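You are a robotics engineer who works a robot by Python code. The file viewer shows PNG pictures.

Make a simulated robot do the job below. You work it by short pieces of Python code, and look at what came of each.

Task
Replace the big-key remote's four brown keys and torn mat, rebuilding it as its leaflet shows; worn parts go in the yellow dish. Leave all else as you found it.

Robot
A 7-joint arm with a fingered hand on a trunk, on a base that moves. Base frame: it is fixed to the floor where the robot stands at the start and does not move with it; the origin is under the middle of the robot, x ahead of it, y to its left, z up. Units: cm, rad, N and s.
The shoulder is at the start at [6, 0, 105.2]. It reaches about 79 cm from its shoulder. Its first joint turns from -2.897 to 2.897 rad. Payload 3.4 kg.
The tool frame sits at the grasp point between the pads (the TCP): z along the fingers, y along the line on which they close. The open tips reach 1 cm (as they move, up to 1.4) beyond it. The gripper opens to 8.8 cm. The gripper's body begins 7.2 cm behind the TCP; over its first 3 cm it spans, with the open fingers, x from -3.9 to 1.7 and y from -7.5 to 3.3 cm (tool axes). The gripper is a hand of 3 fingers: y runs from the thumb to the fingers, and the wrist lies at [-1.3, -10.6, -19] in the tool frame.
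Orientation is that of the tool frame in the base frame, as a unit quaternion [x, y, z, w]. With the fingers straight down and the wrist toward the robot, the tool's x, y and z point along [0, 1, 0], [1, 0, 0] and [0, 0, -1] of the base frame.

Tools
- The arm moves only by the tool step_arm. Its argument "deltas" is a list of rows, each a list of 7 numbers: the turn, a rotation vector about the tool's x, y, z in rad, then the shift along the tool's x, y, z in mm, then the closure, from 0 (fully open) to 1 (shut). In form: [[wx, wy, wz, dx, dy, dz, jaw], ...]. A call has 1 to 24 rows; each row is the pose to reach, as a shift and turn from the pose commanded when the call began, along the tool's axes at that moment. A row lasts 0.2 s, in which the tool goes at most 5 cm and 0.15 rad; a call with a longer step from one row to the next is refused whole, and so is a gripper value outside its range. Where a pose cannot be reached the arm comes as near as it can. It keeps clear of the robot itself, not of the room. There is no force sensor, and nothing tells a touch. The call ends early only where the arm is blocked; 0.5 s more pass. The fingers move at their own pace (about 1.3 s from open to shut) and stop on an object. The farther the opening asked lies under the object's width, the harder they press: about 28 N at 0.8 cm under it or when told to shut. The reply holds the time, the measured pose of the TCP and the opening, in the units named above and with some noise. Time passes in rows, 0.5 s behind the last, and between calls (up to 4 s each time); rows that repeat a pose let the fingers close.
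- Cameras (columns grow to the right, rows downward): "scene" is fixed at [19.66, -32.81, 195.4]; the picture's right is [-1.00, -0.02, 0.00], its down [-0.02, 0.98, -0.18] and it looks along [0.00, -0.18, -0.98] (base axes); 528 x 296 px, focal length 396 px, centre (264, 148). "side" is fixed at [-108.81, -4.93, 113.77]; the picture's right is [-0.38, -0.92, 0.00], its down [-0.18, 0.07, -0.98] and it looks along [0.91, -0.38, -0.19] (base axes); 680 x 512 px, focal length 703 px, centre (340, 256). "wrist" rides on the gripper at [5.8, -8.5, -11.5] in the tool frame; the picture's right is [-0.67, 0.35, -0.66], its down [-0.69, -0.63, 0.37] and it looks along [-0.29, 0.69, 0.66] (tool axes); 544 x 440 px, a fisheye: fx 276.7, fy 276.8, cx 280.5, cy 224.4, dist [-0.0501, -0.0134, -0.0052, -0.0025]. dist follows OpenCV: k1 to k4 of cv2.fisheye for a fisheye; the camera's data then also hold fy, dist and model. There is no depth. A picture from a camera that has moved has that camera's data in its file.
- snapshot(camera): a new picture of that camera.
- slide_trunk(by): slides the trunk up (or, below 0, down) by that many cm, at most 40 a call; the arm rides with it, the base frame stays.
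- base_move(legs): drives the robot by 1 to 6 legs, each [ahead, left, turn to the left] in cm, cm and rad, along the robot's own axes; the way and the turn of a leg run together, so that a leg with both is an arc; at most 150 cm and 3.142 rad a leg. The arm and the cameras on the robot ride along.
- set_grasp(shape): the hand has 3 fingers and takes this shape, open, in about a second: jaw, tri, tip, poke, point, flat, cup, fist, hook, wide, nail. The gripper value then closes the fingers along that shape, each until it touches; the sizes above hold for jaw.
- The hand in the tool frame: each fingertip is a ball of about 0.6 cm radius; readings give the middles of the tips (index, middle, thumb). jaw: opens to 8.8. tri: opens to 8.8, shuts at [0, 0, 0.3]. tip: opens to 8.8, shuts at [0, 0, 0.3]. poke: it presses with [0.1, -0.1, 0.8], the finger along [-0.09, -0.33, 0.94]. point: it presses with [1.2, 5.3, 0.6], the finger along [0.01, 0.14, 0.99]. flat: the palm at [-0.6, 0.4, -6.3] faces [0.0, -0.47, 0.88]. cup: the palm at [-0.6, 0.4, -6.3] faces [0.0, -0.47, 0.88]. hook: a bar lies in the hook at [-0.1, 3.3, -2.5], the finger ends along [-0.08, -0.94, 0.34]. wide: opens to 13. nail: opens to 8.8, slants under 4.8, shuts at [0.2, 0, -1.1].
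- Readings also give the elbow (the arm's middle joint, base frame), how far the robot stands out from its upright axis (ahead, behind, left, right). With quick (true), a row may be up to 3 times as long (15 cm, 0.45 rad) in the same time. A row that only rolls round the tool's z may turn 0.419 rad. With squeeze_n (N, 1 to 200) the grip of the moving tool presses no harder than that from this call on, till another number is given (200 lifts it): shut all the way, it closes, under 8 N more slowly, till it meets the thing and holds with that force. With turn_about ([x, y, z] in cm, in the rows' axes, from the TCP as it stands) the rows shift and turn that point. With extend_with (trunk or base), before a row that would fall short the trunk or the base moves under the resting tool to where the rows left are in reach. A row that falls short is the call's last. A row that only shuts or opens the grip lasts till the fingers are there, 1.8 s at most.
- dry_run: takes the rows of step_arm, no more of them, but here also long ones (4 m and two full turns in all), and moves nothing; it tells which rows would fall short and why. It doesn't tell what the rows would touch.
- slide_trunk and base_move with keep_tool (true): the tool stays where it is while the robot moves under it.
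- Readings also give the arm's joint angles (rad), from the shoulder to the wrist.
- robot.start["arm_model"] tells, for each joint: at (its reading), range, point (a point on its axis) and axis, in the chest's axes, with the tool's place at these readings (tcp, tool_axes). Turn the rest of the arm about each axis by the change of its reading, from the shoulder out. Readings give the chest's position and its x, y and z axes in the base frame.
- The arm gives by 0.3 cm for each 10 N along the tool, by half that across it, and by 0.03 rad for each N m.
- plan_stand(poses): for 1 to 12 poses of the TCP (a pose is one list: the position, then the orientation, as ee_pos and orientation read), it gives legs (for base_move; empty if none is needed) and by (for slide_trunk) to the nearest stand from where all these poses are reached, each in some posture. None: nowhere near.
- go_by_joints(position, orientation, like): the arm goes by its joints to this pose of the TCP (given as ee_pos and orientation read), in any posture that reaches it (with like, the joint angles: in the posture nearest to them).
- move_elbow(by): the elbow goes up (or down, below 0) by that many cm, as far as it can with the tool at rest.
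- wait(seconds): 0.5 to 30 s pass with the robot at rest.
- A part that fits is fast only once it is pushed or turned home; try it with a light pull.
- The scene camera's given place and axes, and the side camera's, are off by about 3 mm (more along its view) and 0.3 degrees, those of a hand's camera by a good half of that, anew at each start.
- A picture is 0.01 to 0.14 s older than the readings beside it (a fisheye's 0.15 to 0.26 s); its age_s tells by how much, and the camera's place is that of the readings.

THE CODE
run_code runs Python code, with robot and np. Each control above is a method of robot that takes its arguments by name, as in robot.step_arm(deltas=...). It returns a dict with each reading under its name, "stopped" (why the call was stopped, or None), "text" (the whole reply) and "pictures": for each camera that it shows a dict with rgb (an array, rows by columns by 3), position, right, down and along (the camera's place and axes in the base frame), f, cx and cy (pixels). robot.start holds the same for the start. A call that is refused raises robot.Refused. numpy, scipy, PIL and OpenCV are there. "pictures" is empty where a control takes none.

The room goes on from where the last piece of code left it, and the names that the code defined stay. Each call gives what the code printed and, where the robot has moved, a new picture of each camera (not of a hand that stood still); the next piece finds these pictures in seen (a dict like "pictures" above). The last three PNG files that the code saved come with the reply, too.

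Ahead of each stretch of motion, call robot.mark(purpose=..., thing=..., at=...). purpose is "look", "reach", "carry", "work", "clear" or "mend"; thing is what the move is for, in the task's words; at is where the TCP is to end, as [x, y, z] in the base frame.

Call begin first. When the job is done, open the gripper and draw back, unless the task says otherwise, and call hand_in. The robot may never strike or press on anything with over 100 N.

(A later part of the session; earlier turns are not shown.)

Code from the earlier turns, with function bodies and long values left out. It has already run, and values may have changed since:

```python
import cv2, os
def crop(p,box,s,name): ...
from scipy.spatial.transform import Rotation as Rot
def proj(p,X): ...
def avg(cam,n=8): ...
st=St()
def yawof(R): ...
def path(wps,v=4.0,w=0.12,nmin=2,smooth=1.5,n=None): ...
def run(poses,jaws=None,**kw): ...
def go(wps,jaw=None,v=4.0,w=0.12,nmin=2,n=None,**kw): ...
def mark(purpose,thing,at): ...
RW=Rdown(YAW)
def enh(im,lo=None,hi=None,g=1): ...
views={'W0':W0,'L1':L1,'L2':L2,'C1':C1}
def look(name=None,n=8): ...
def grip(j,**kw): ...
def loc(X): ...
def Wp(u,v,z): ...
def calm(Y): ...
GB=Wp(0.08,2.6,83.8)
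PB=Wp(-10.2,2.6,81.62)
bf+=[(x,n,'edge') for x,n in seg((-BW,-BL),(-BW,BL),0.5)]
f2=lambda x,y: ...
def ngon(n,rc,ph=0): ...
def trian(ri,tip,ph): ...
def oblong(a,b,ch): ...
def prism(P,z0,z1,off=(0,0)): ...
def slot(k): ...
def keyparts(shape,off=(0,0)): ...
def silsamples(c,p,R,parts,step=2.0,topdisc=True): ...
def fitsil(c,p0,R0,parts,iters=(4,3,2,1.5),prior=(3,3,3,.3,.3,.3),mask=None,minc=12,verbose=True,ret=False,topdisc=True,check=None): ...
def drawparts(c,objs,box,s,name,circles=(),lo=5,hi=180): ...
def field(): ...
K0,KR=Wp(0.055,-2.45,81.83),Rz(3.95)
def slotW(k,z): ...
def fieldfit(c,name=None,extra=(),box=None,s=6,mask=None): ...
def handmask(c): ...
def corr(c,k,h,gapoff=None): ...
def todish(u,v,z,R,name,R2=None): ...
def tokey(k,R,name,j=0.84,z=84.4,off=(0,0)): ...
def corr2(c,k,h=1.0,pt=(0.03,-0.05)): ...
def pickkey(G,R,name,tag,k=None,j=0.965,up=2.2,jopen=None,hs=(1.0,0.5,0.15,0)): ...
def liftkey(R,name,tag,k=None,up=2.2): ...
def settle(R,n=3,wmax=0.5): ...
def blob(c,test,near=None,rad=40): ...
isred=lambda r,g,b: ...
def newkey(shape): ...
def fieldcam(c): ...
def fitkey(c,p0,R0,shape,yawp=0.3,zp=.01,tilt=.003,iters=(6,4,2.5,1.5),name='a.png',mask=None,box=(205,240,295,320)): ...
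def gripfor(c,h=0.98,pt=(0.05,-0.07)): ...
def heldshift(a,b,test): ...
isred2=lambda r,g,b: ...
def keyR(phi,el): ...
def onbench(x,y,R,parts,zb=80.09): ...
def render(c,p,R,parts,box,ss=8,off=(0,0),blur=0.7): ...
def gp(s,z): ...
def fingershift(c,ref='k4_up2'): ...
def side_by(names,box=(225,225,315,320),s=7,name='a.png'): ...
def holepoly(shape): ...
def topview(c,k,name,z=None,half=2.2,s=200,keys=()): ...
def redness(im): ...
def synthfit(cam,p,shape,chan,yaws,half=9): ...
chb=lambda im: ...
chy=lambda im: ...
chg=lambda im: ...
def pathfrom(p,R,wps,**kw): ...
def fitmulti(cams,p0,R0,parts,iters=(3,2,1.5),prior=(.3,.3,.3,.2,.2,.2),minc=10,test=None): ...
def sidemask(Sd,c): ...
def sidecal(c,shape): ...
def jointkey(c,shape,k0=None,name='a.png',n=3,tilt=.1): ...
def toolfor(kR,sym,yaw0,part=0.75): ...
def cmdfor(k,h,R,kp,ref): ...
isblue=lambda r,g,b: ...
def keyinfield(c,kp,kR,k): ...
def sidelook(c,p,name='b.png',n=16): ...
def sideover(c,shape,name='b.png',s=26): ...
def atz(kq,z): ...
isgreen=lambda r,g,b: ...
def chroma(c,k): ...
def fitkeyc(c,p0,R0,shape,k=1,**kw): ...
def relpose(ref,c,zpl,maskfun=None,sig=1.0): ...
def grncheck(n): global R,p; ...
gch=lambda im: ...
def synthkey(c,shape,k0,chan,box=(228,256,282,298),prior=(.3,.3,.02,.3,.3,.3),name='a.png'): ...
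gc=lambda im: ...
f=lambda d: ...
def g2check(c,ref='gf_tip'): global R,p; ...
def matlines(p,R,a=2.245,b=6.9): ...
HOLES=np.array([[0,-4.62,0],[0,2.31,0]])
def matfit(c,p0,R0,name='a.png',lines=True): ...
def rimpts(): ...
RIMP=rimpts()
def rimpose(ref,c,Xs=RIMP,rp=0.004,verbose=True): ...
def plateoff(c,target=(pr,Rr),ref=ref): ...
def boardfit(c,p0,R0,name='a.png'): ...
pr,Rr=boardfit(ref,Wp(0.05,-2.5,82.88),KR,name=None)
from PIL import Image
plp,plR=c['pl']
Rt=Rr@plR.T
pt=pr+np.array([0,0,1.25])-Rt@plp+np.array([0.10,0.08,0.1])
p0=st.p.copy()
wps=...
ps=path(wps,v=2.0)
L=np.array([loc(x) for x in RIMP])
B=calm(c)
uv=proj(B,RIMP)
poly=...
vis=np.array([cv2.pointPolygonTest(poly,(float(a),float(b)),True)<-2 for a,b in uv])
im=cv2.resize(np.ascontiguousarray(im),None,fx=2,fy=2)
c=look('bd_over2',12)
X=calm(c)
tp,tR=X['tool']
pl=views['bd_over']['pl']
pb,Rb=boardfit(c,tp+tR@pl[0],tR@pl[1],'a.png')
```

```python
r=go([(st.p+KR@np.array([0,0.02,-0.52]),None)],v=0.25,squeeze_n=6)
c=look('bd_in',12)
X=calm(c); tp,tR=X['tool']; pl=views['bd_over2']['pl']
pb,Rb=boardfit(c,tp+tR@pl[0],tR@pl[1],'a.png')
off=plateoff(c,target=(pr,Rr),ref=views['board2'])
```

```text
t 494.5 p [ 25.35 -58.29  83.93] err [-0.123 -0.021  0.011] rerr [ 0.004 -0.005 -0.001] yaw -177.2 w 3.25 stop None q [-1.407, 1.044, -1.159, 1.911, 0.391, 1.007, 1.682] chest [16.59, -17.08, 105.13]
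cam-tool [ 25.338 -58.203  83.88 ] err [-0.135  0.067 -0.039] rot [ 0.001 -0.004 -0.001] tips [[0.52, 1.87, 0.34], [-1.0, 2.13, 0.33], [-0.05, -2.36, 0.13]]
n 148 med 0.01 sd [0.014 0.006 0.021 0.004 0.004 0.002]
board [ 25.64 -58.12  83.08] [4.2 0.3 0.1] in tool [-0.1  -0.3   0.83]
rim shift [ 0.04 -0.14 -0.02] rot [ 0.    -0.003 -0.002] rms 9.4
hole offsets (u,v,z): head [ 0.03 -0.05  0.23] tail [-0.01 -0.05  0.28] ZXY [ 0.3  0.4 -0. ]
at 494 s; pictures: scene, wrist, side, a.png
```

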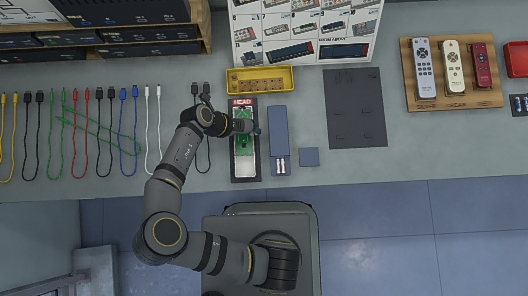

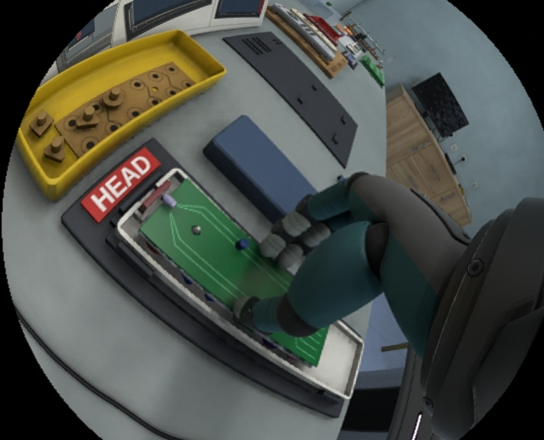

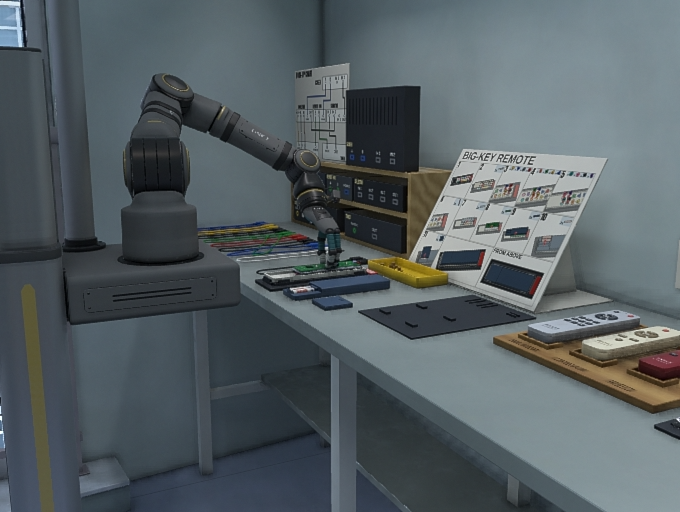

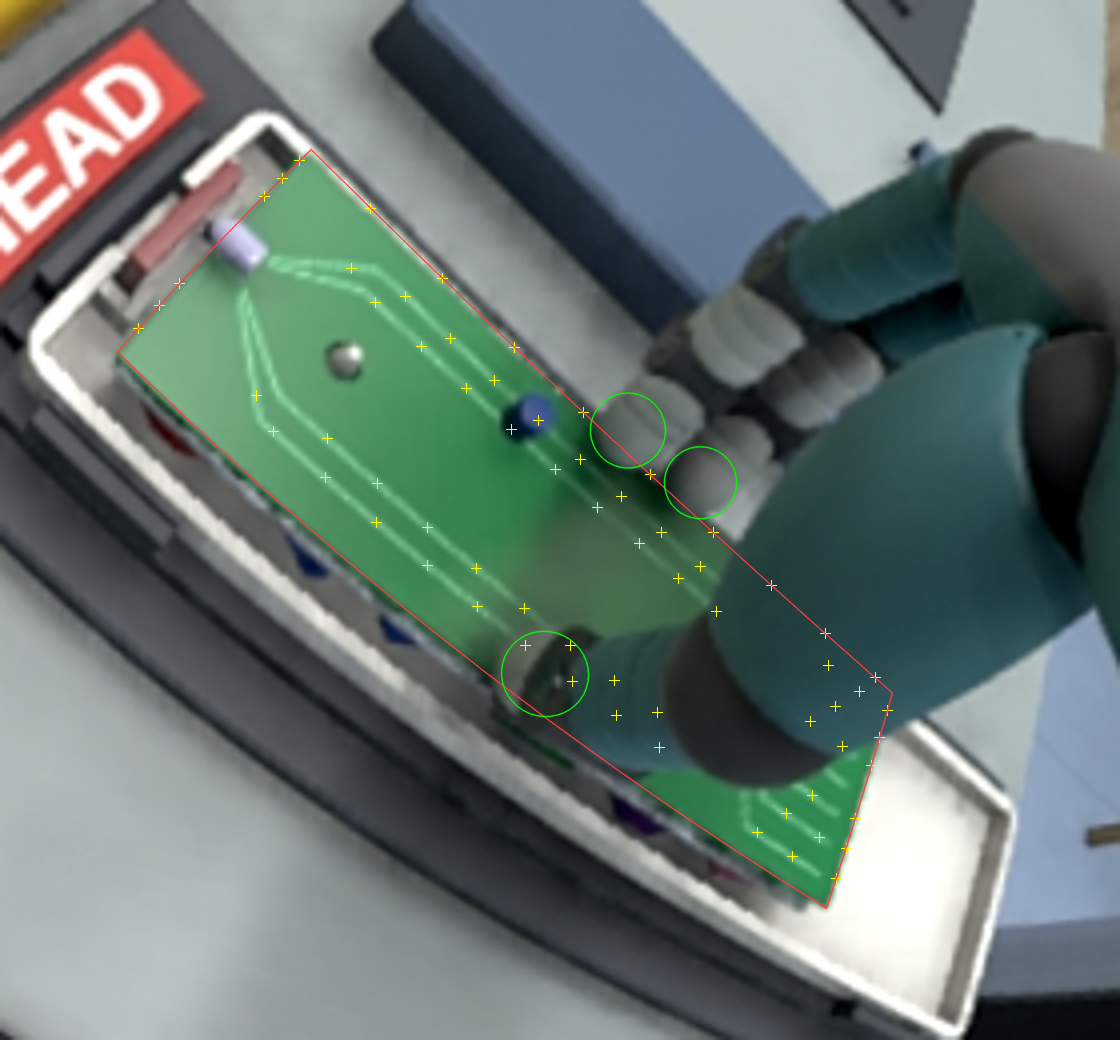

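```python
r=go([(st.p+np.array([0,0,-0.12]),None)],v=0.25,squeeze_n=6)
mark('clear','circuit board',st.p)
r=grip(0.36)
c=look('bd_open',12)
pb,Rb=boardfit(c,pr,Rr,'a.png')
off=plateoff(c,target=(pr,Rr),ref=views['board2'])
```

```text
t 495.1 p [ 25.37 -58.22  83.8 ] err [-0.103  0.049  0.001] rerr [ 0.004 -0.005 -0.001] yaw -177.2 w 3.25 stop None q [-1.405, 1.045, -1.157, 1.913, 0.393, 1.004, 1.684] chest [16.59, -17.08, 105.13]
t 496.1 p [ 25.37 -58.21  83.79] err [-0.103  0.059 -0.009] rerr [ 0.001 -0.005 -0.001] yaw -177.2 w 5.5 stop None q [-1.405, 1.045, -1.157, 1.913, 0.393, 1.004, 1.684] chest [16.59, -17.08, 105.13]
cam-tool [ 25.359 -58.327  83.657] err [-0.115 -0.058 -0.142] rot [ 0.003 -0.004 -0.001] tips [[0.53, 3.43, 0.28], [-0.9, 3.34, 0.4], [-0.07, -3.44, 0.14]]
n 153 med 0.01 sd [0.014 0.007 0.022 0.004 0.004 0.003]
board [ 25.72 -58.14  82.86] [ 3.7 -0.  -0.1] in tool [-0.1  -0.36  0.86]
rim shift [ 0.01 -0.06 -0.08] rot [-0.     0.001 -0.002] rms 8.4
hole offsets (u,v,z): head [ 0.04  0.   -0.01] tail [ 0.07  0.   -0.01] ZXY [-0.3  0.   0. ]
at 496 s; pictures: scene, wrist, side, a.png
```

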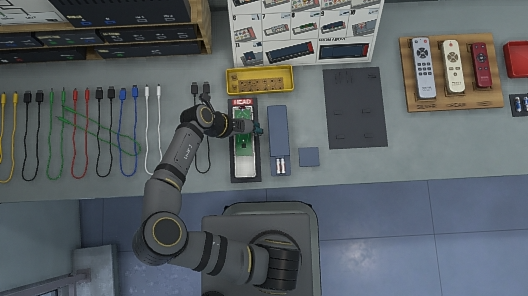

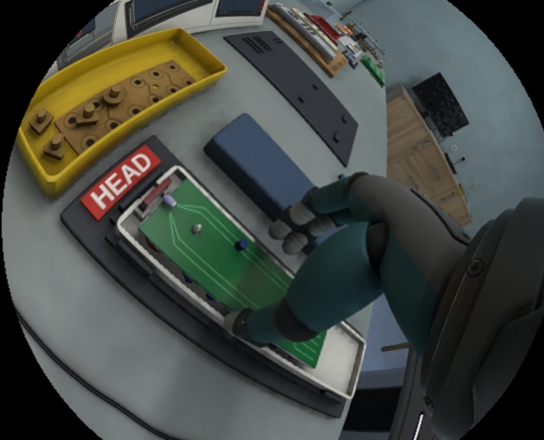

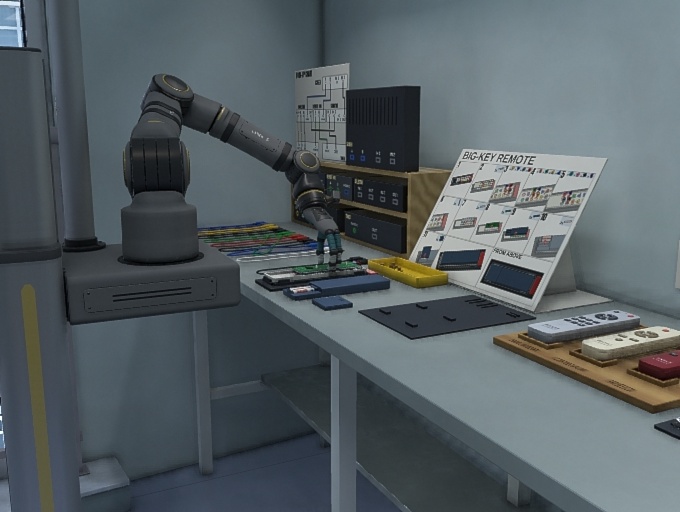

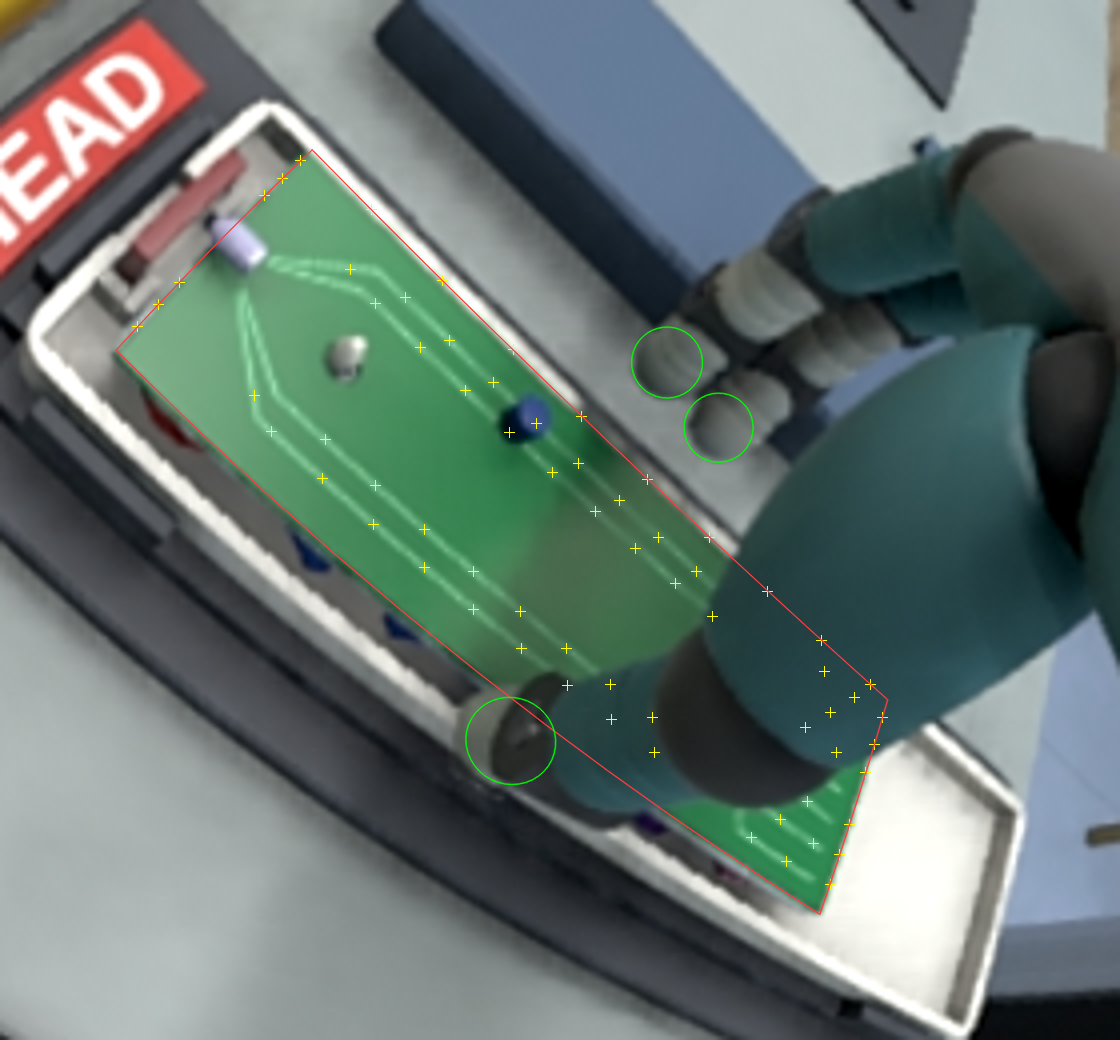

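```python
ks=list(views.keys()); print(ks[:ks.index('board2')])
ims=[]
for k in ['pre_back','back_gripped','back_up','back_parked']:
    v=views[k]; print(k,np.round(v['cmd'][0],2),loc(v['cmd'][0]).round(2),round(yawof(v['cmd'][1]),1),v['tips'].tolist(),v['ee'][0])
    ims.append(enh(v['rgbf'],5,200,0.8))
im=np.vstack([np.hstack(ims[:2]),np.hstack(ims[2:])]); Image.fromarray(im.astype(np.uint8)).resize((1632,1320),Image.LANCZOS).save('a.png')
s=avg('side',32); crop(enh(s['rgbf'],10,255,1.0),(410,140,620,320),6,'b.png')
s=avg('scene',32); crop(enh(s['rgbf'],10,230,0.9),(215,0,400,190),6,'c.png')
```

```text
['W0', 'L1', 'L2', 'C1', 'C2', 'C3', 'C4', 'C5', 'C6', 'C7', 'C8', 'C9', 'C10', 'C11', 'C12', 'B1', 'B2', 'B3', 'K1', 'K2', 'K3', 'K4', 'K5', 'K6', 'K7', 'K8', 'K9', 'K10', 'K11', 'Y1', 'Y2', 'Y3', 'Y4', 'N0', 'N1', 'X1', 'X2', 'X3', 'X4', 'X5', 'X6', 'pried', 'pre_back', 'back_gripped', 'back_up', 'back_parked', 'back_released', 'board1']
pre_back [ 25.4  -53.11  83.8 ] [ 0.08  2.6  83.8 ] -176.3 [[0.48, 4.19, 0.42], [-0.89, 4.33, 0.26], [-0.04, -4.45, 0.17]] [ 25.34 -53.25  83.61]
back_gripped [ 25.4  -53.11  83.8 ] [ 0.08  2.6  83.8 ] -176.3 [[0.46, 3.23, 0.33], [-0.95, 3.14, 0.25], [0.04, -3.18, 0.32]] [ 25.36 -53.2   83.63]
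back_up [ 25.4  -53.11  84.6 ] [ 0.08  2.6  84.6 ] -176.3 [[0.46, 3.23, 0.33], [-0.95, 3.14, 0.25], [-0.1, -3.08, 0.15]] [ 25.43 -53.24  84.45]
back_parked [ 15.14 -53.77  81.62] [-10.2    2.6   81.62] -176.3 [[0.46, 3.23, 0.33], [-0.95, 3.14, 0.25], [-0.1, -3.08, 0.15]] [ 14.92 -53.86  81.55]
at 496 s; pictures: a.png, b.png, c.png
```

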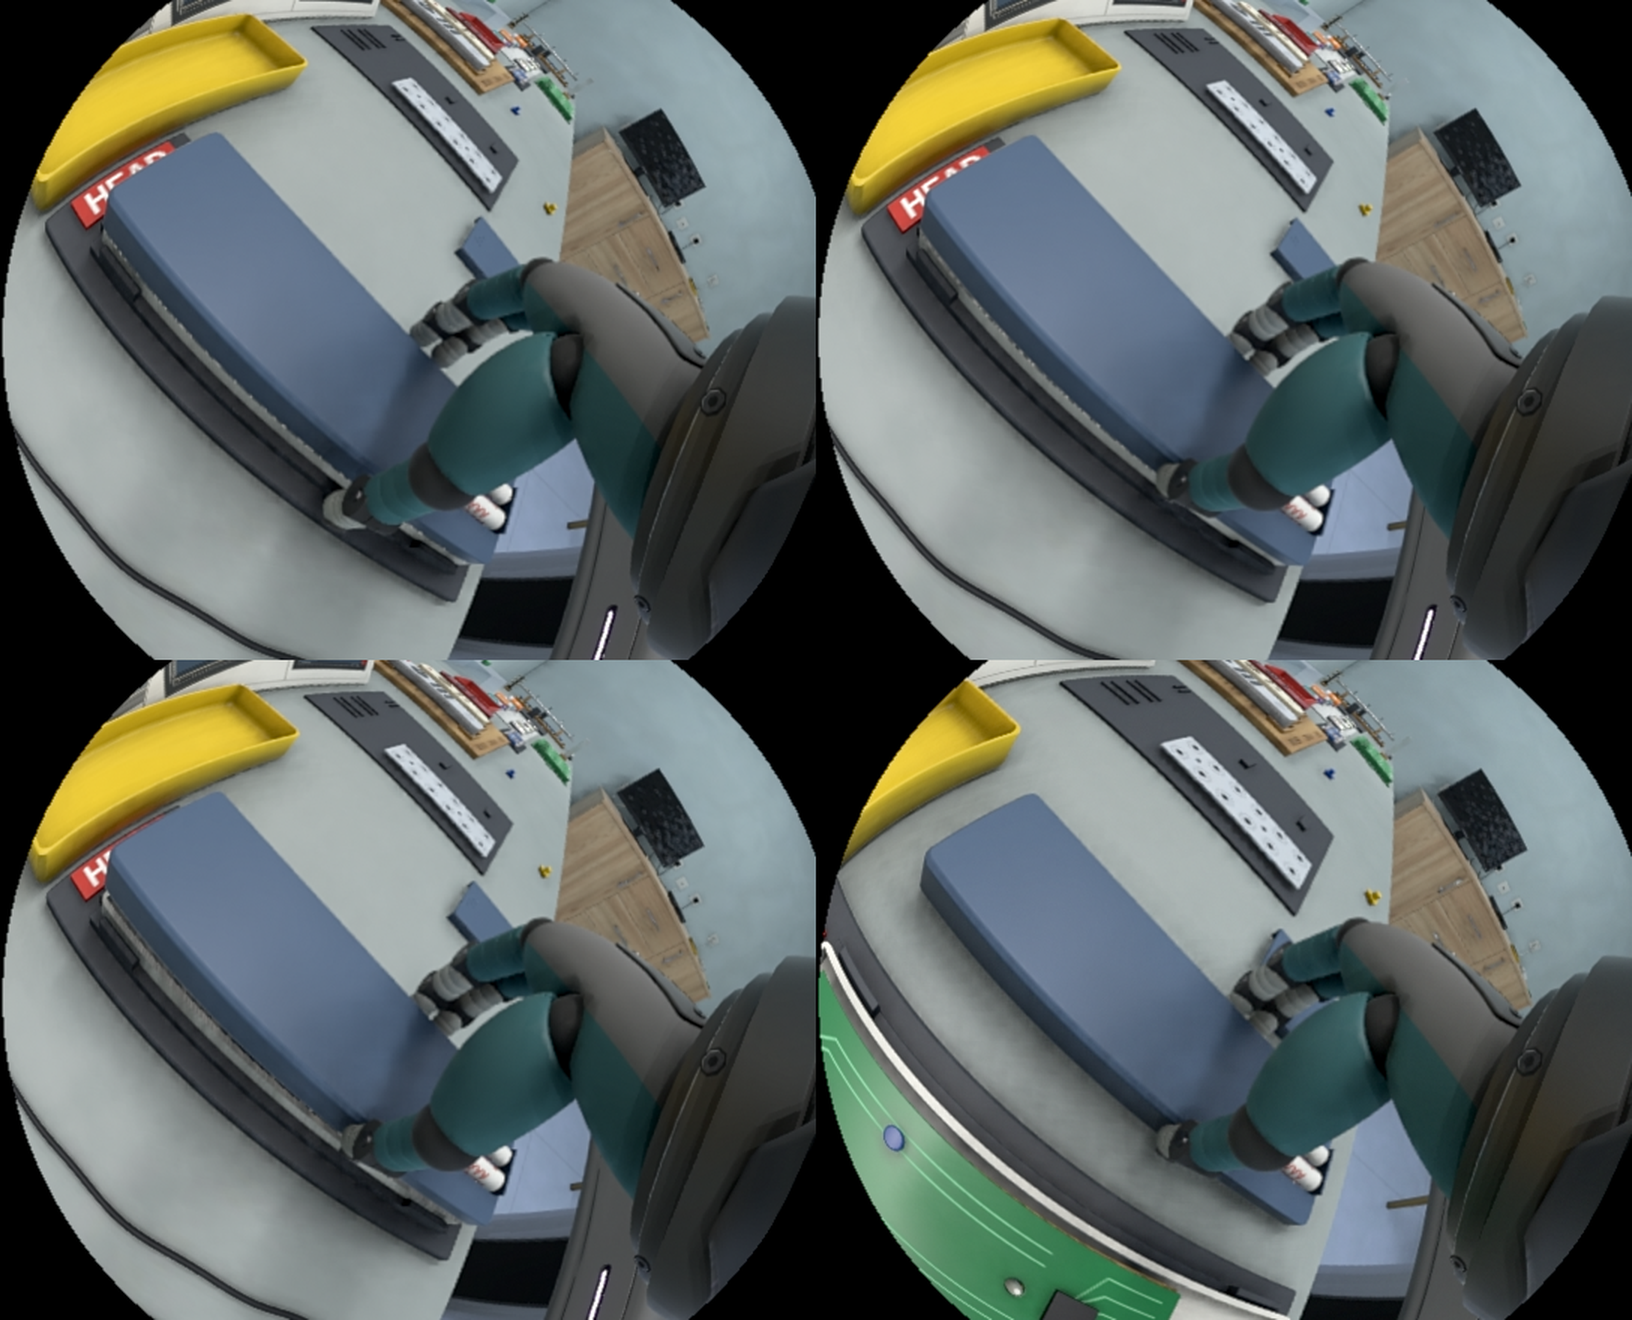

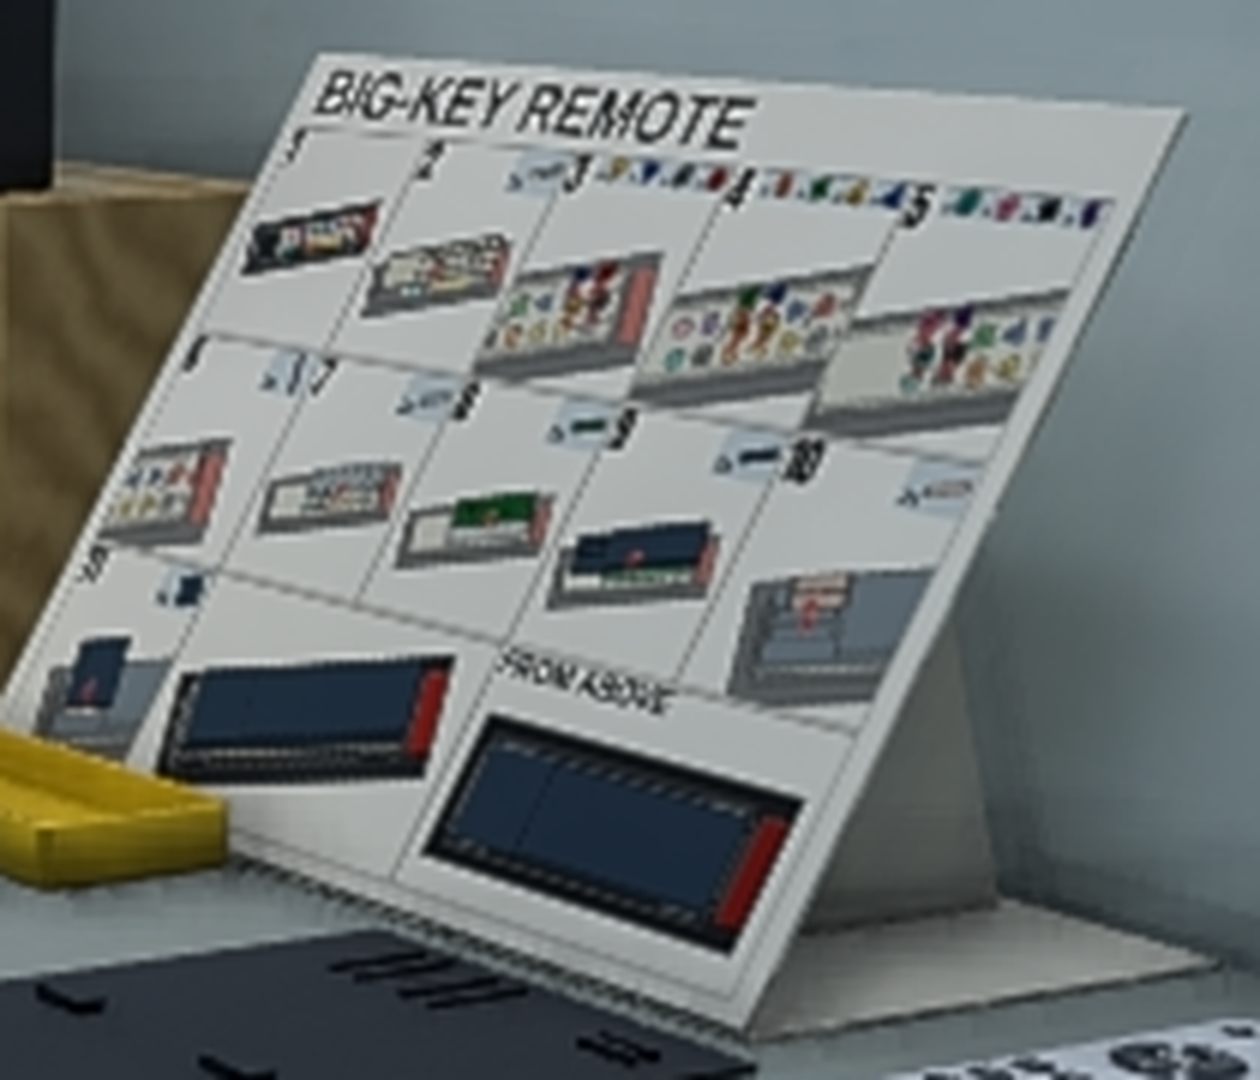

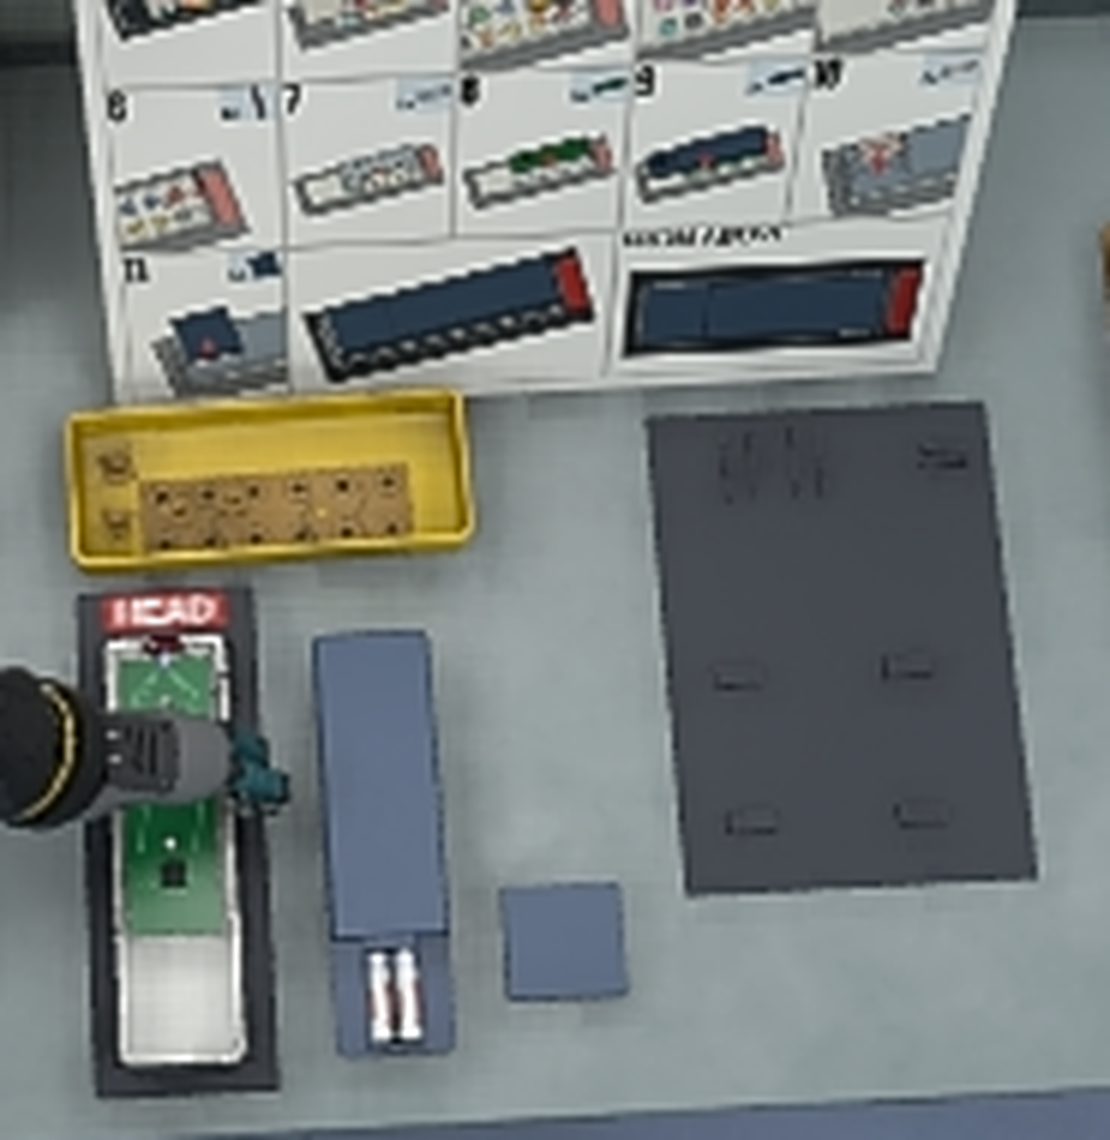

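```python
print(PB,GB)
mark('reach','back shell',PB)
p0=st.p.copy()
wps=[(p0+np.array([0,0,1.6]),None),(Wp(-5,0,86.0),RW),(PB+np.array([0,0,2.6]),RW),(PB+np.array([0,0,0.0]),RW)]
ps=path(wps,v=1.8); n=len(ps)
js=list(np.interp(np.arange(n),[0,1,5,n],[0.36,0.36,0.18,0.18]))
r=run(ps,js)
c=look('bs_down',12)
a=enh(c['rgbf'],5,200,0.8); b=enh(views['back_released']['rgbf'],5,200,0.8)
Image.fromarray(np.hstack([a,b]).astype(np.uint8)).resize((1632,660),Image.LANCZOS).save('a.png')
```

```text
[ 15.137 -53.771  81.62 ] [ 25.396 -53.108  83.8  ]
t 498.7 p [ 14.79 -53.73  81.55] err [-0.347  0.041 -0.07 ] rerr [ 0.    -0.006  0.004] yaw -176.5 w 7.16 stop None q [-1.353, 0.962, -1.164, 2.279, 0.41, 0.637, 1.501] chest [16.56, -17.16, 105.3]
cam-tool [ 14.804 -53.832  81.451] err [-0.334 -0.061 -0.169] rot [-0.002 -0.003  0.004] tips [[0.44, 4.14, 0.26], [-0.91, 4.17, 0.43], [0.0, -4.29, 0.21]]
at 499 s; pictures: scene, wrist, side, a.png
```

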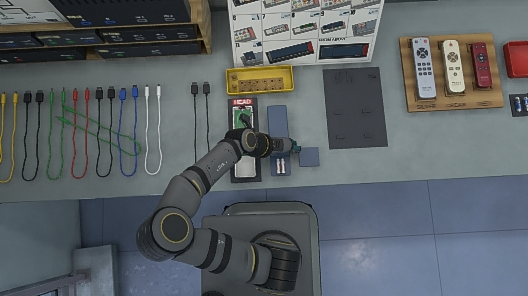

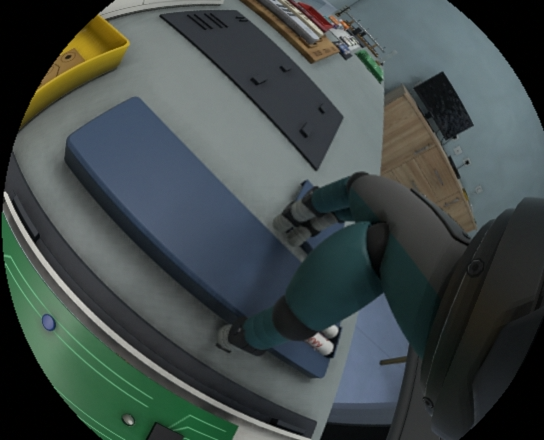

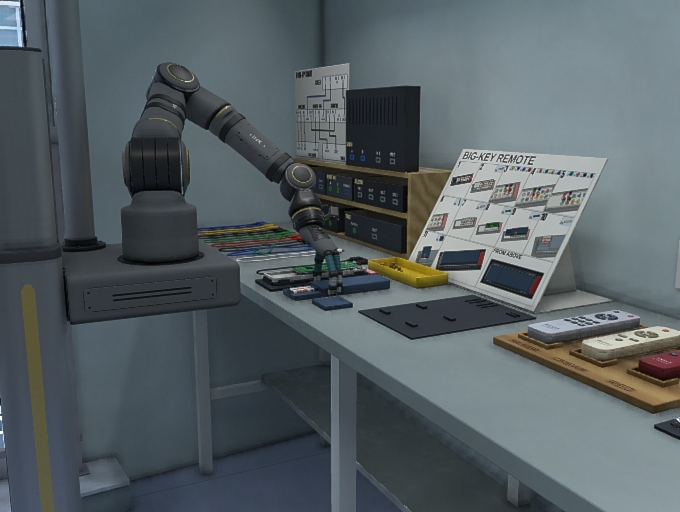

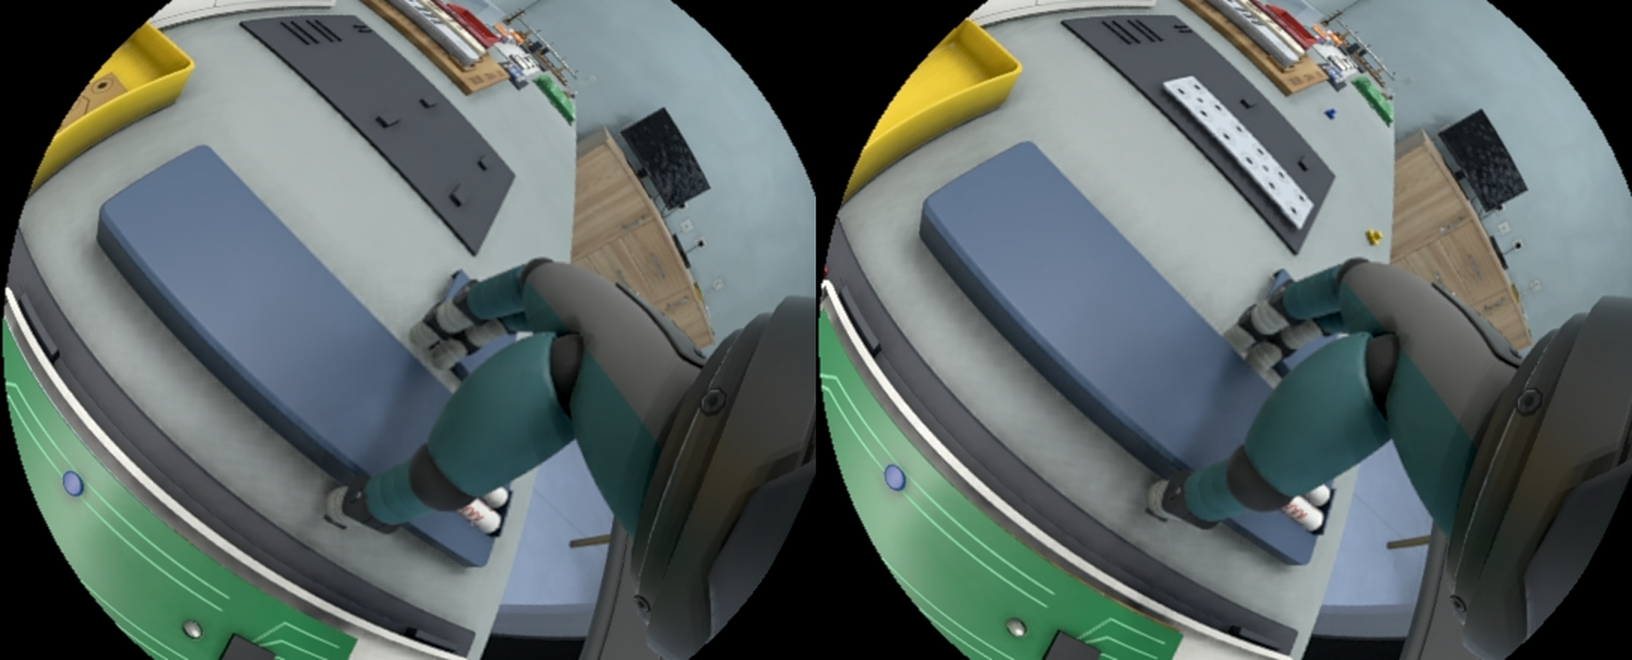

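```python
r=grip(1.0,squeeze_n=14)
c=look('bs_grip',12)
mark('carry','back shell',GB)
r=go([(st.p+np.array([0,0,1.5]),None)],v=0.8,squeeze_n=14)
c=look('bs_up',16)
a=enh(c['rgbf'],5,200,0.8); b=enh(views['back_up']['rgbf'],5,200,0.8)
Image.fromarray(np.hstack([a,b]).astype(np.uint8)).resize((1632,660),Image.LANCZOS).save('a.png')
print(bf[:3])
```

```text
t 500.2 p [ 14.79 -53.73  81.54] err [-0.347  0.041 -0.08 ] rerr [ 0.    -0.006  0.004] yaw -176.5 w 5.27 stop None q [-1.353, 0.96, -1.164, 2.281, 0.41, 0.637, 1.501] chest [16.56, -17.16, 105.3]
cam-tool [ 14.81  -53.841  81.452] err [-0.327 -0.07  -0.168] rot [-0.001 -0.002  0.004] tips [[0.54, 3.22, 0.32], [-0.9, 3.42, 0.35], [-0.01, -3.22, 0.34]]
t 501.4 p [ 15.   -53.78  83.02] err [-0.137 -0.009 -0.1  ] rerr [ 0.    -0.006  0.004] yaw -176.5 w 5.28 stop None q [-1.393, 0.935, -1.216, 2.288, 0.384, 0.672, 1.497] chest [16.56, -17.15, 105.3]
cam-tool [ 15.057 -53.721  83.019] err [-0.08   0.05  -0.101] rot [-0.    -0.003  0.001] tips [[0.54, 3.22, 0.32], [-0.98, 3.38, 0.33], [-0.01, -3.22, 0.34]]
[(array([ 1.535, -4.72 ]), array([-1.,  0.]), 'ridge'), (array([ 1.535, -4.42 ]), array([-1.,  0.]), 'ridge'), (array([ 1.535, -4.12 ]), array([-1.,  0.]), 'ridge')]
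at 501 s; pictures: scene, wrist, side, a.png
```

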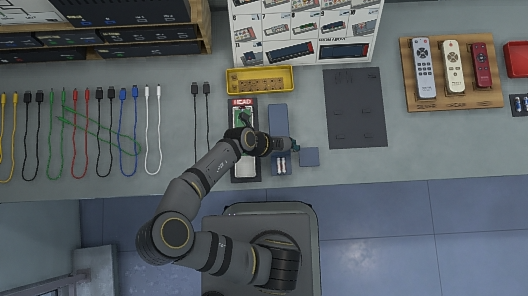

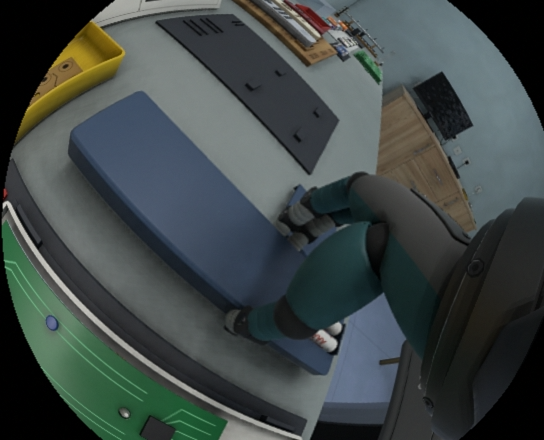

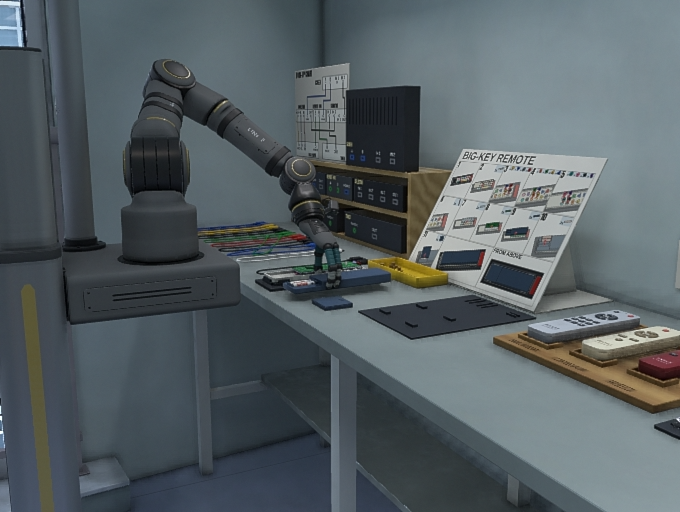

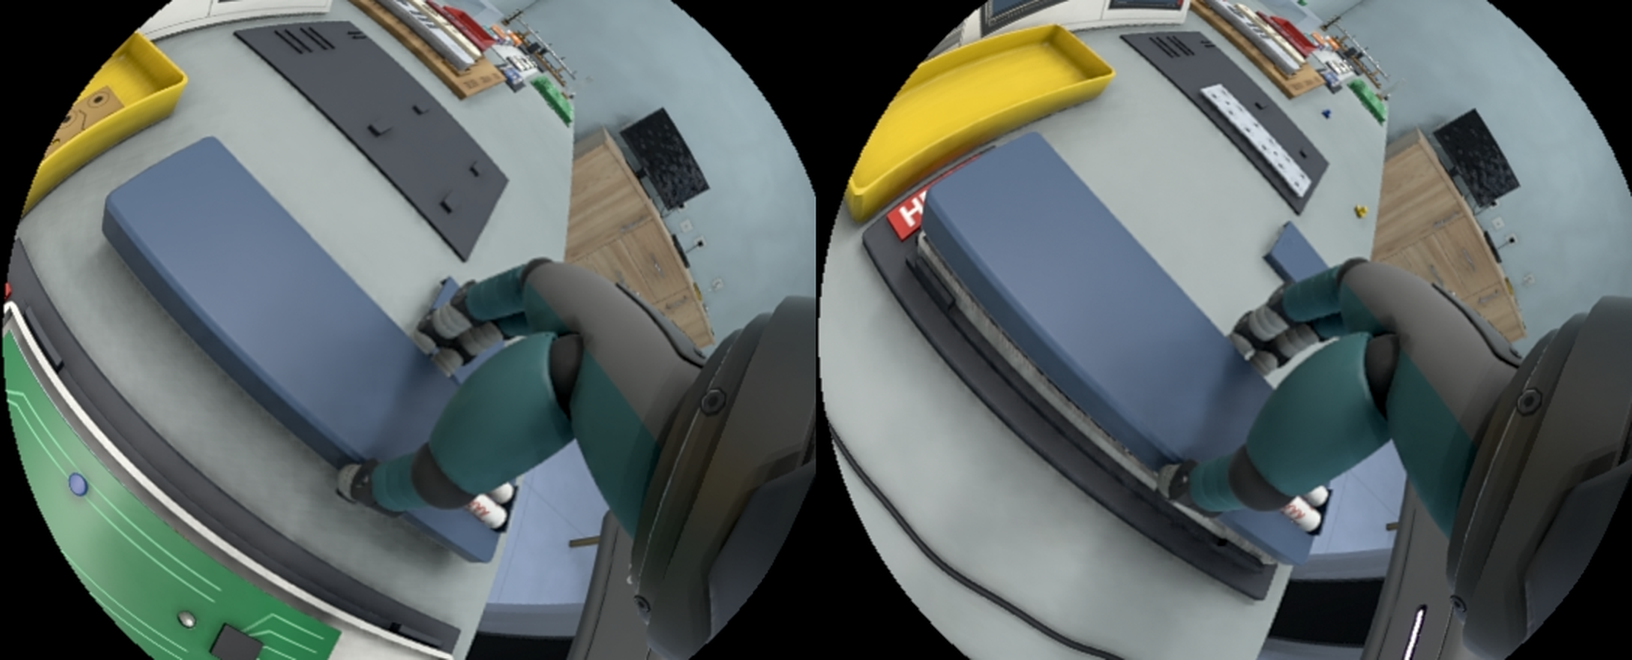

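```python
def toolcam(c):
    X=calm(c); tp,tR=X['tool']; Y=dict(X); Y['position']=(X['position']-tp)@tR
    for k in('right','down','along'): Y[k]=X[k]@tR
    return Y
G0=views['back_gripped']; tp0,tR0=calm(G0)['tool']; print(loc(tp0))
# shell frame = remote frame, as it lay in 'back_gripped'
def shell_feats():
    F=[]
    for v in np.arange(-9.5,1.0,0.25): F.append(((-2.87,v,84.05),(0,1,0),'far'))
    for u in np.arange(-2.2,2.3,0.2): F.append(((u,-10.35,84.05),(1,0,0),'head'))
    for v in list(np.arange(-9.5,1.3,0.25))+list(np.arange(6.0,9.6,0.2)): F.append(((2.93,v,82.4),(0,1,0),'near'))
    for z in np.arange(82.7,83.8,0.12): F.append(((2.75,-10.3,z),(0,0,1),'vert'))
    for u in np.arange(1.3,2.5,0.12): F.append(((u,10.25,83.85),(1,0,0),'tail'))
    return F
SF=shell_feats()
P_s=np.array([(Wp(*f[0])-tp0)@tR0 for f in SF]); T_s=np.array([(KR@np.array(f[1]))@tR0 for f in SF])
ims=[]
for k in ['back_gripped','back_parked','bs_up']:
    C=toolcam(views[k]); uv=proj(C,P_s); im=cv2.resize(np.ascontiguousarray(enh(views[k]['rgbf'],5,200,0.7)[70:400,50:370]),None,fx=3,fy=3,interpolation=cv2.INTER_CUBIC)
    for a,b in uv: cv2.circle(im,(int((a-50+.5)*3),int((b-70+.5)*3)),1,(255,0,0),-1)
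    ims.append(im)
Image.fromarray(np.hstack(ims[:2]).astype(np.uint8)).save('a.png'); Image.fromarray(ims[2].astype(np.uint8)).save('b.png')
```

```text
[ 0.012  2.486 83.713]
at 501 s; pictures: a.png, b.png
```

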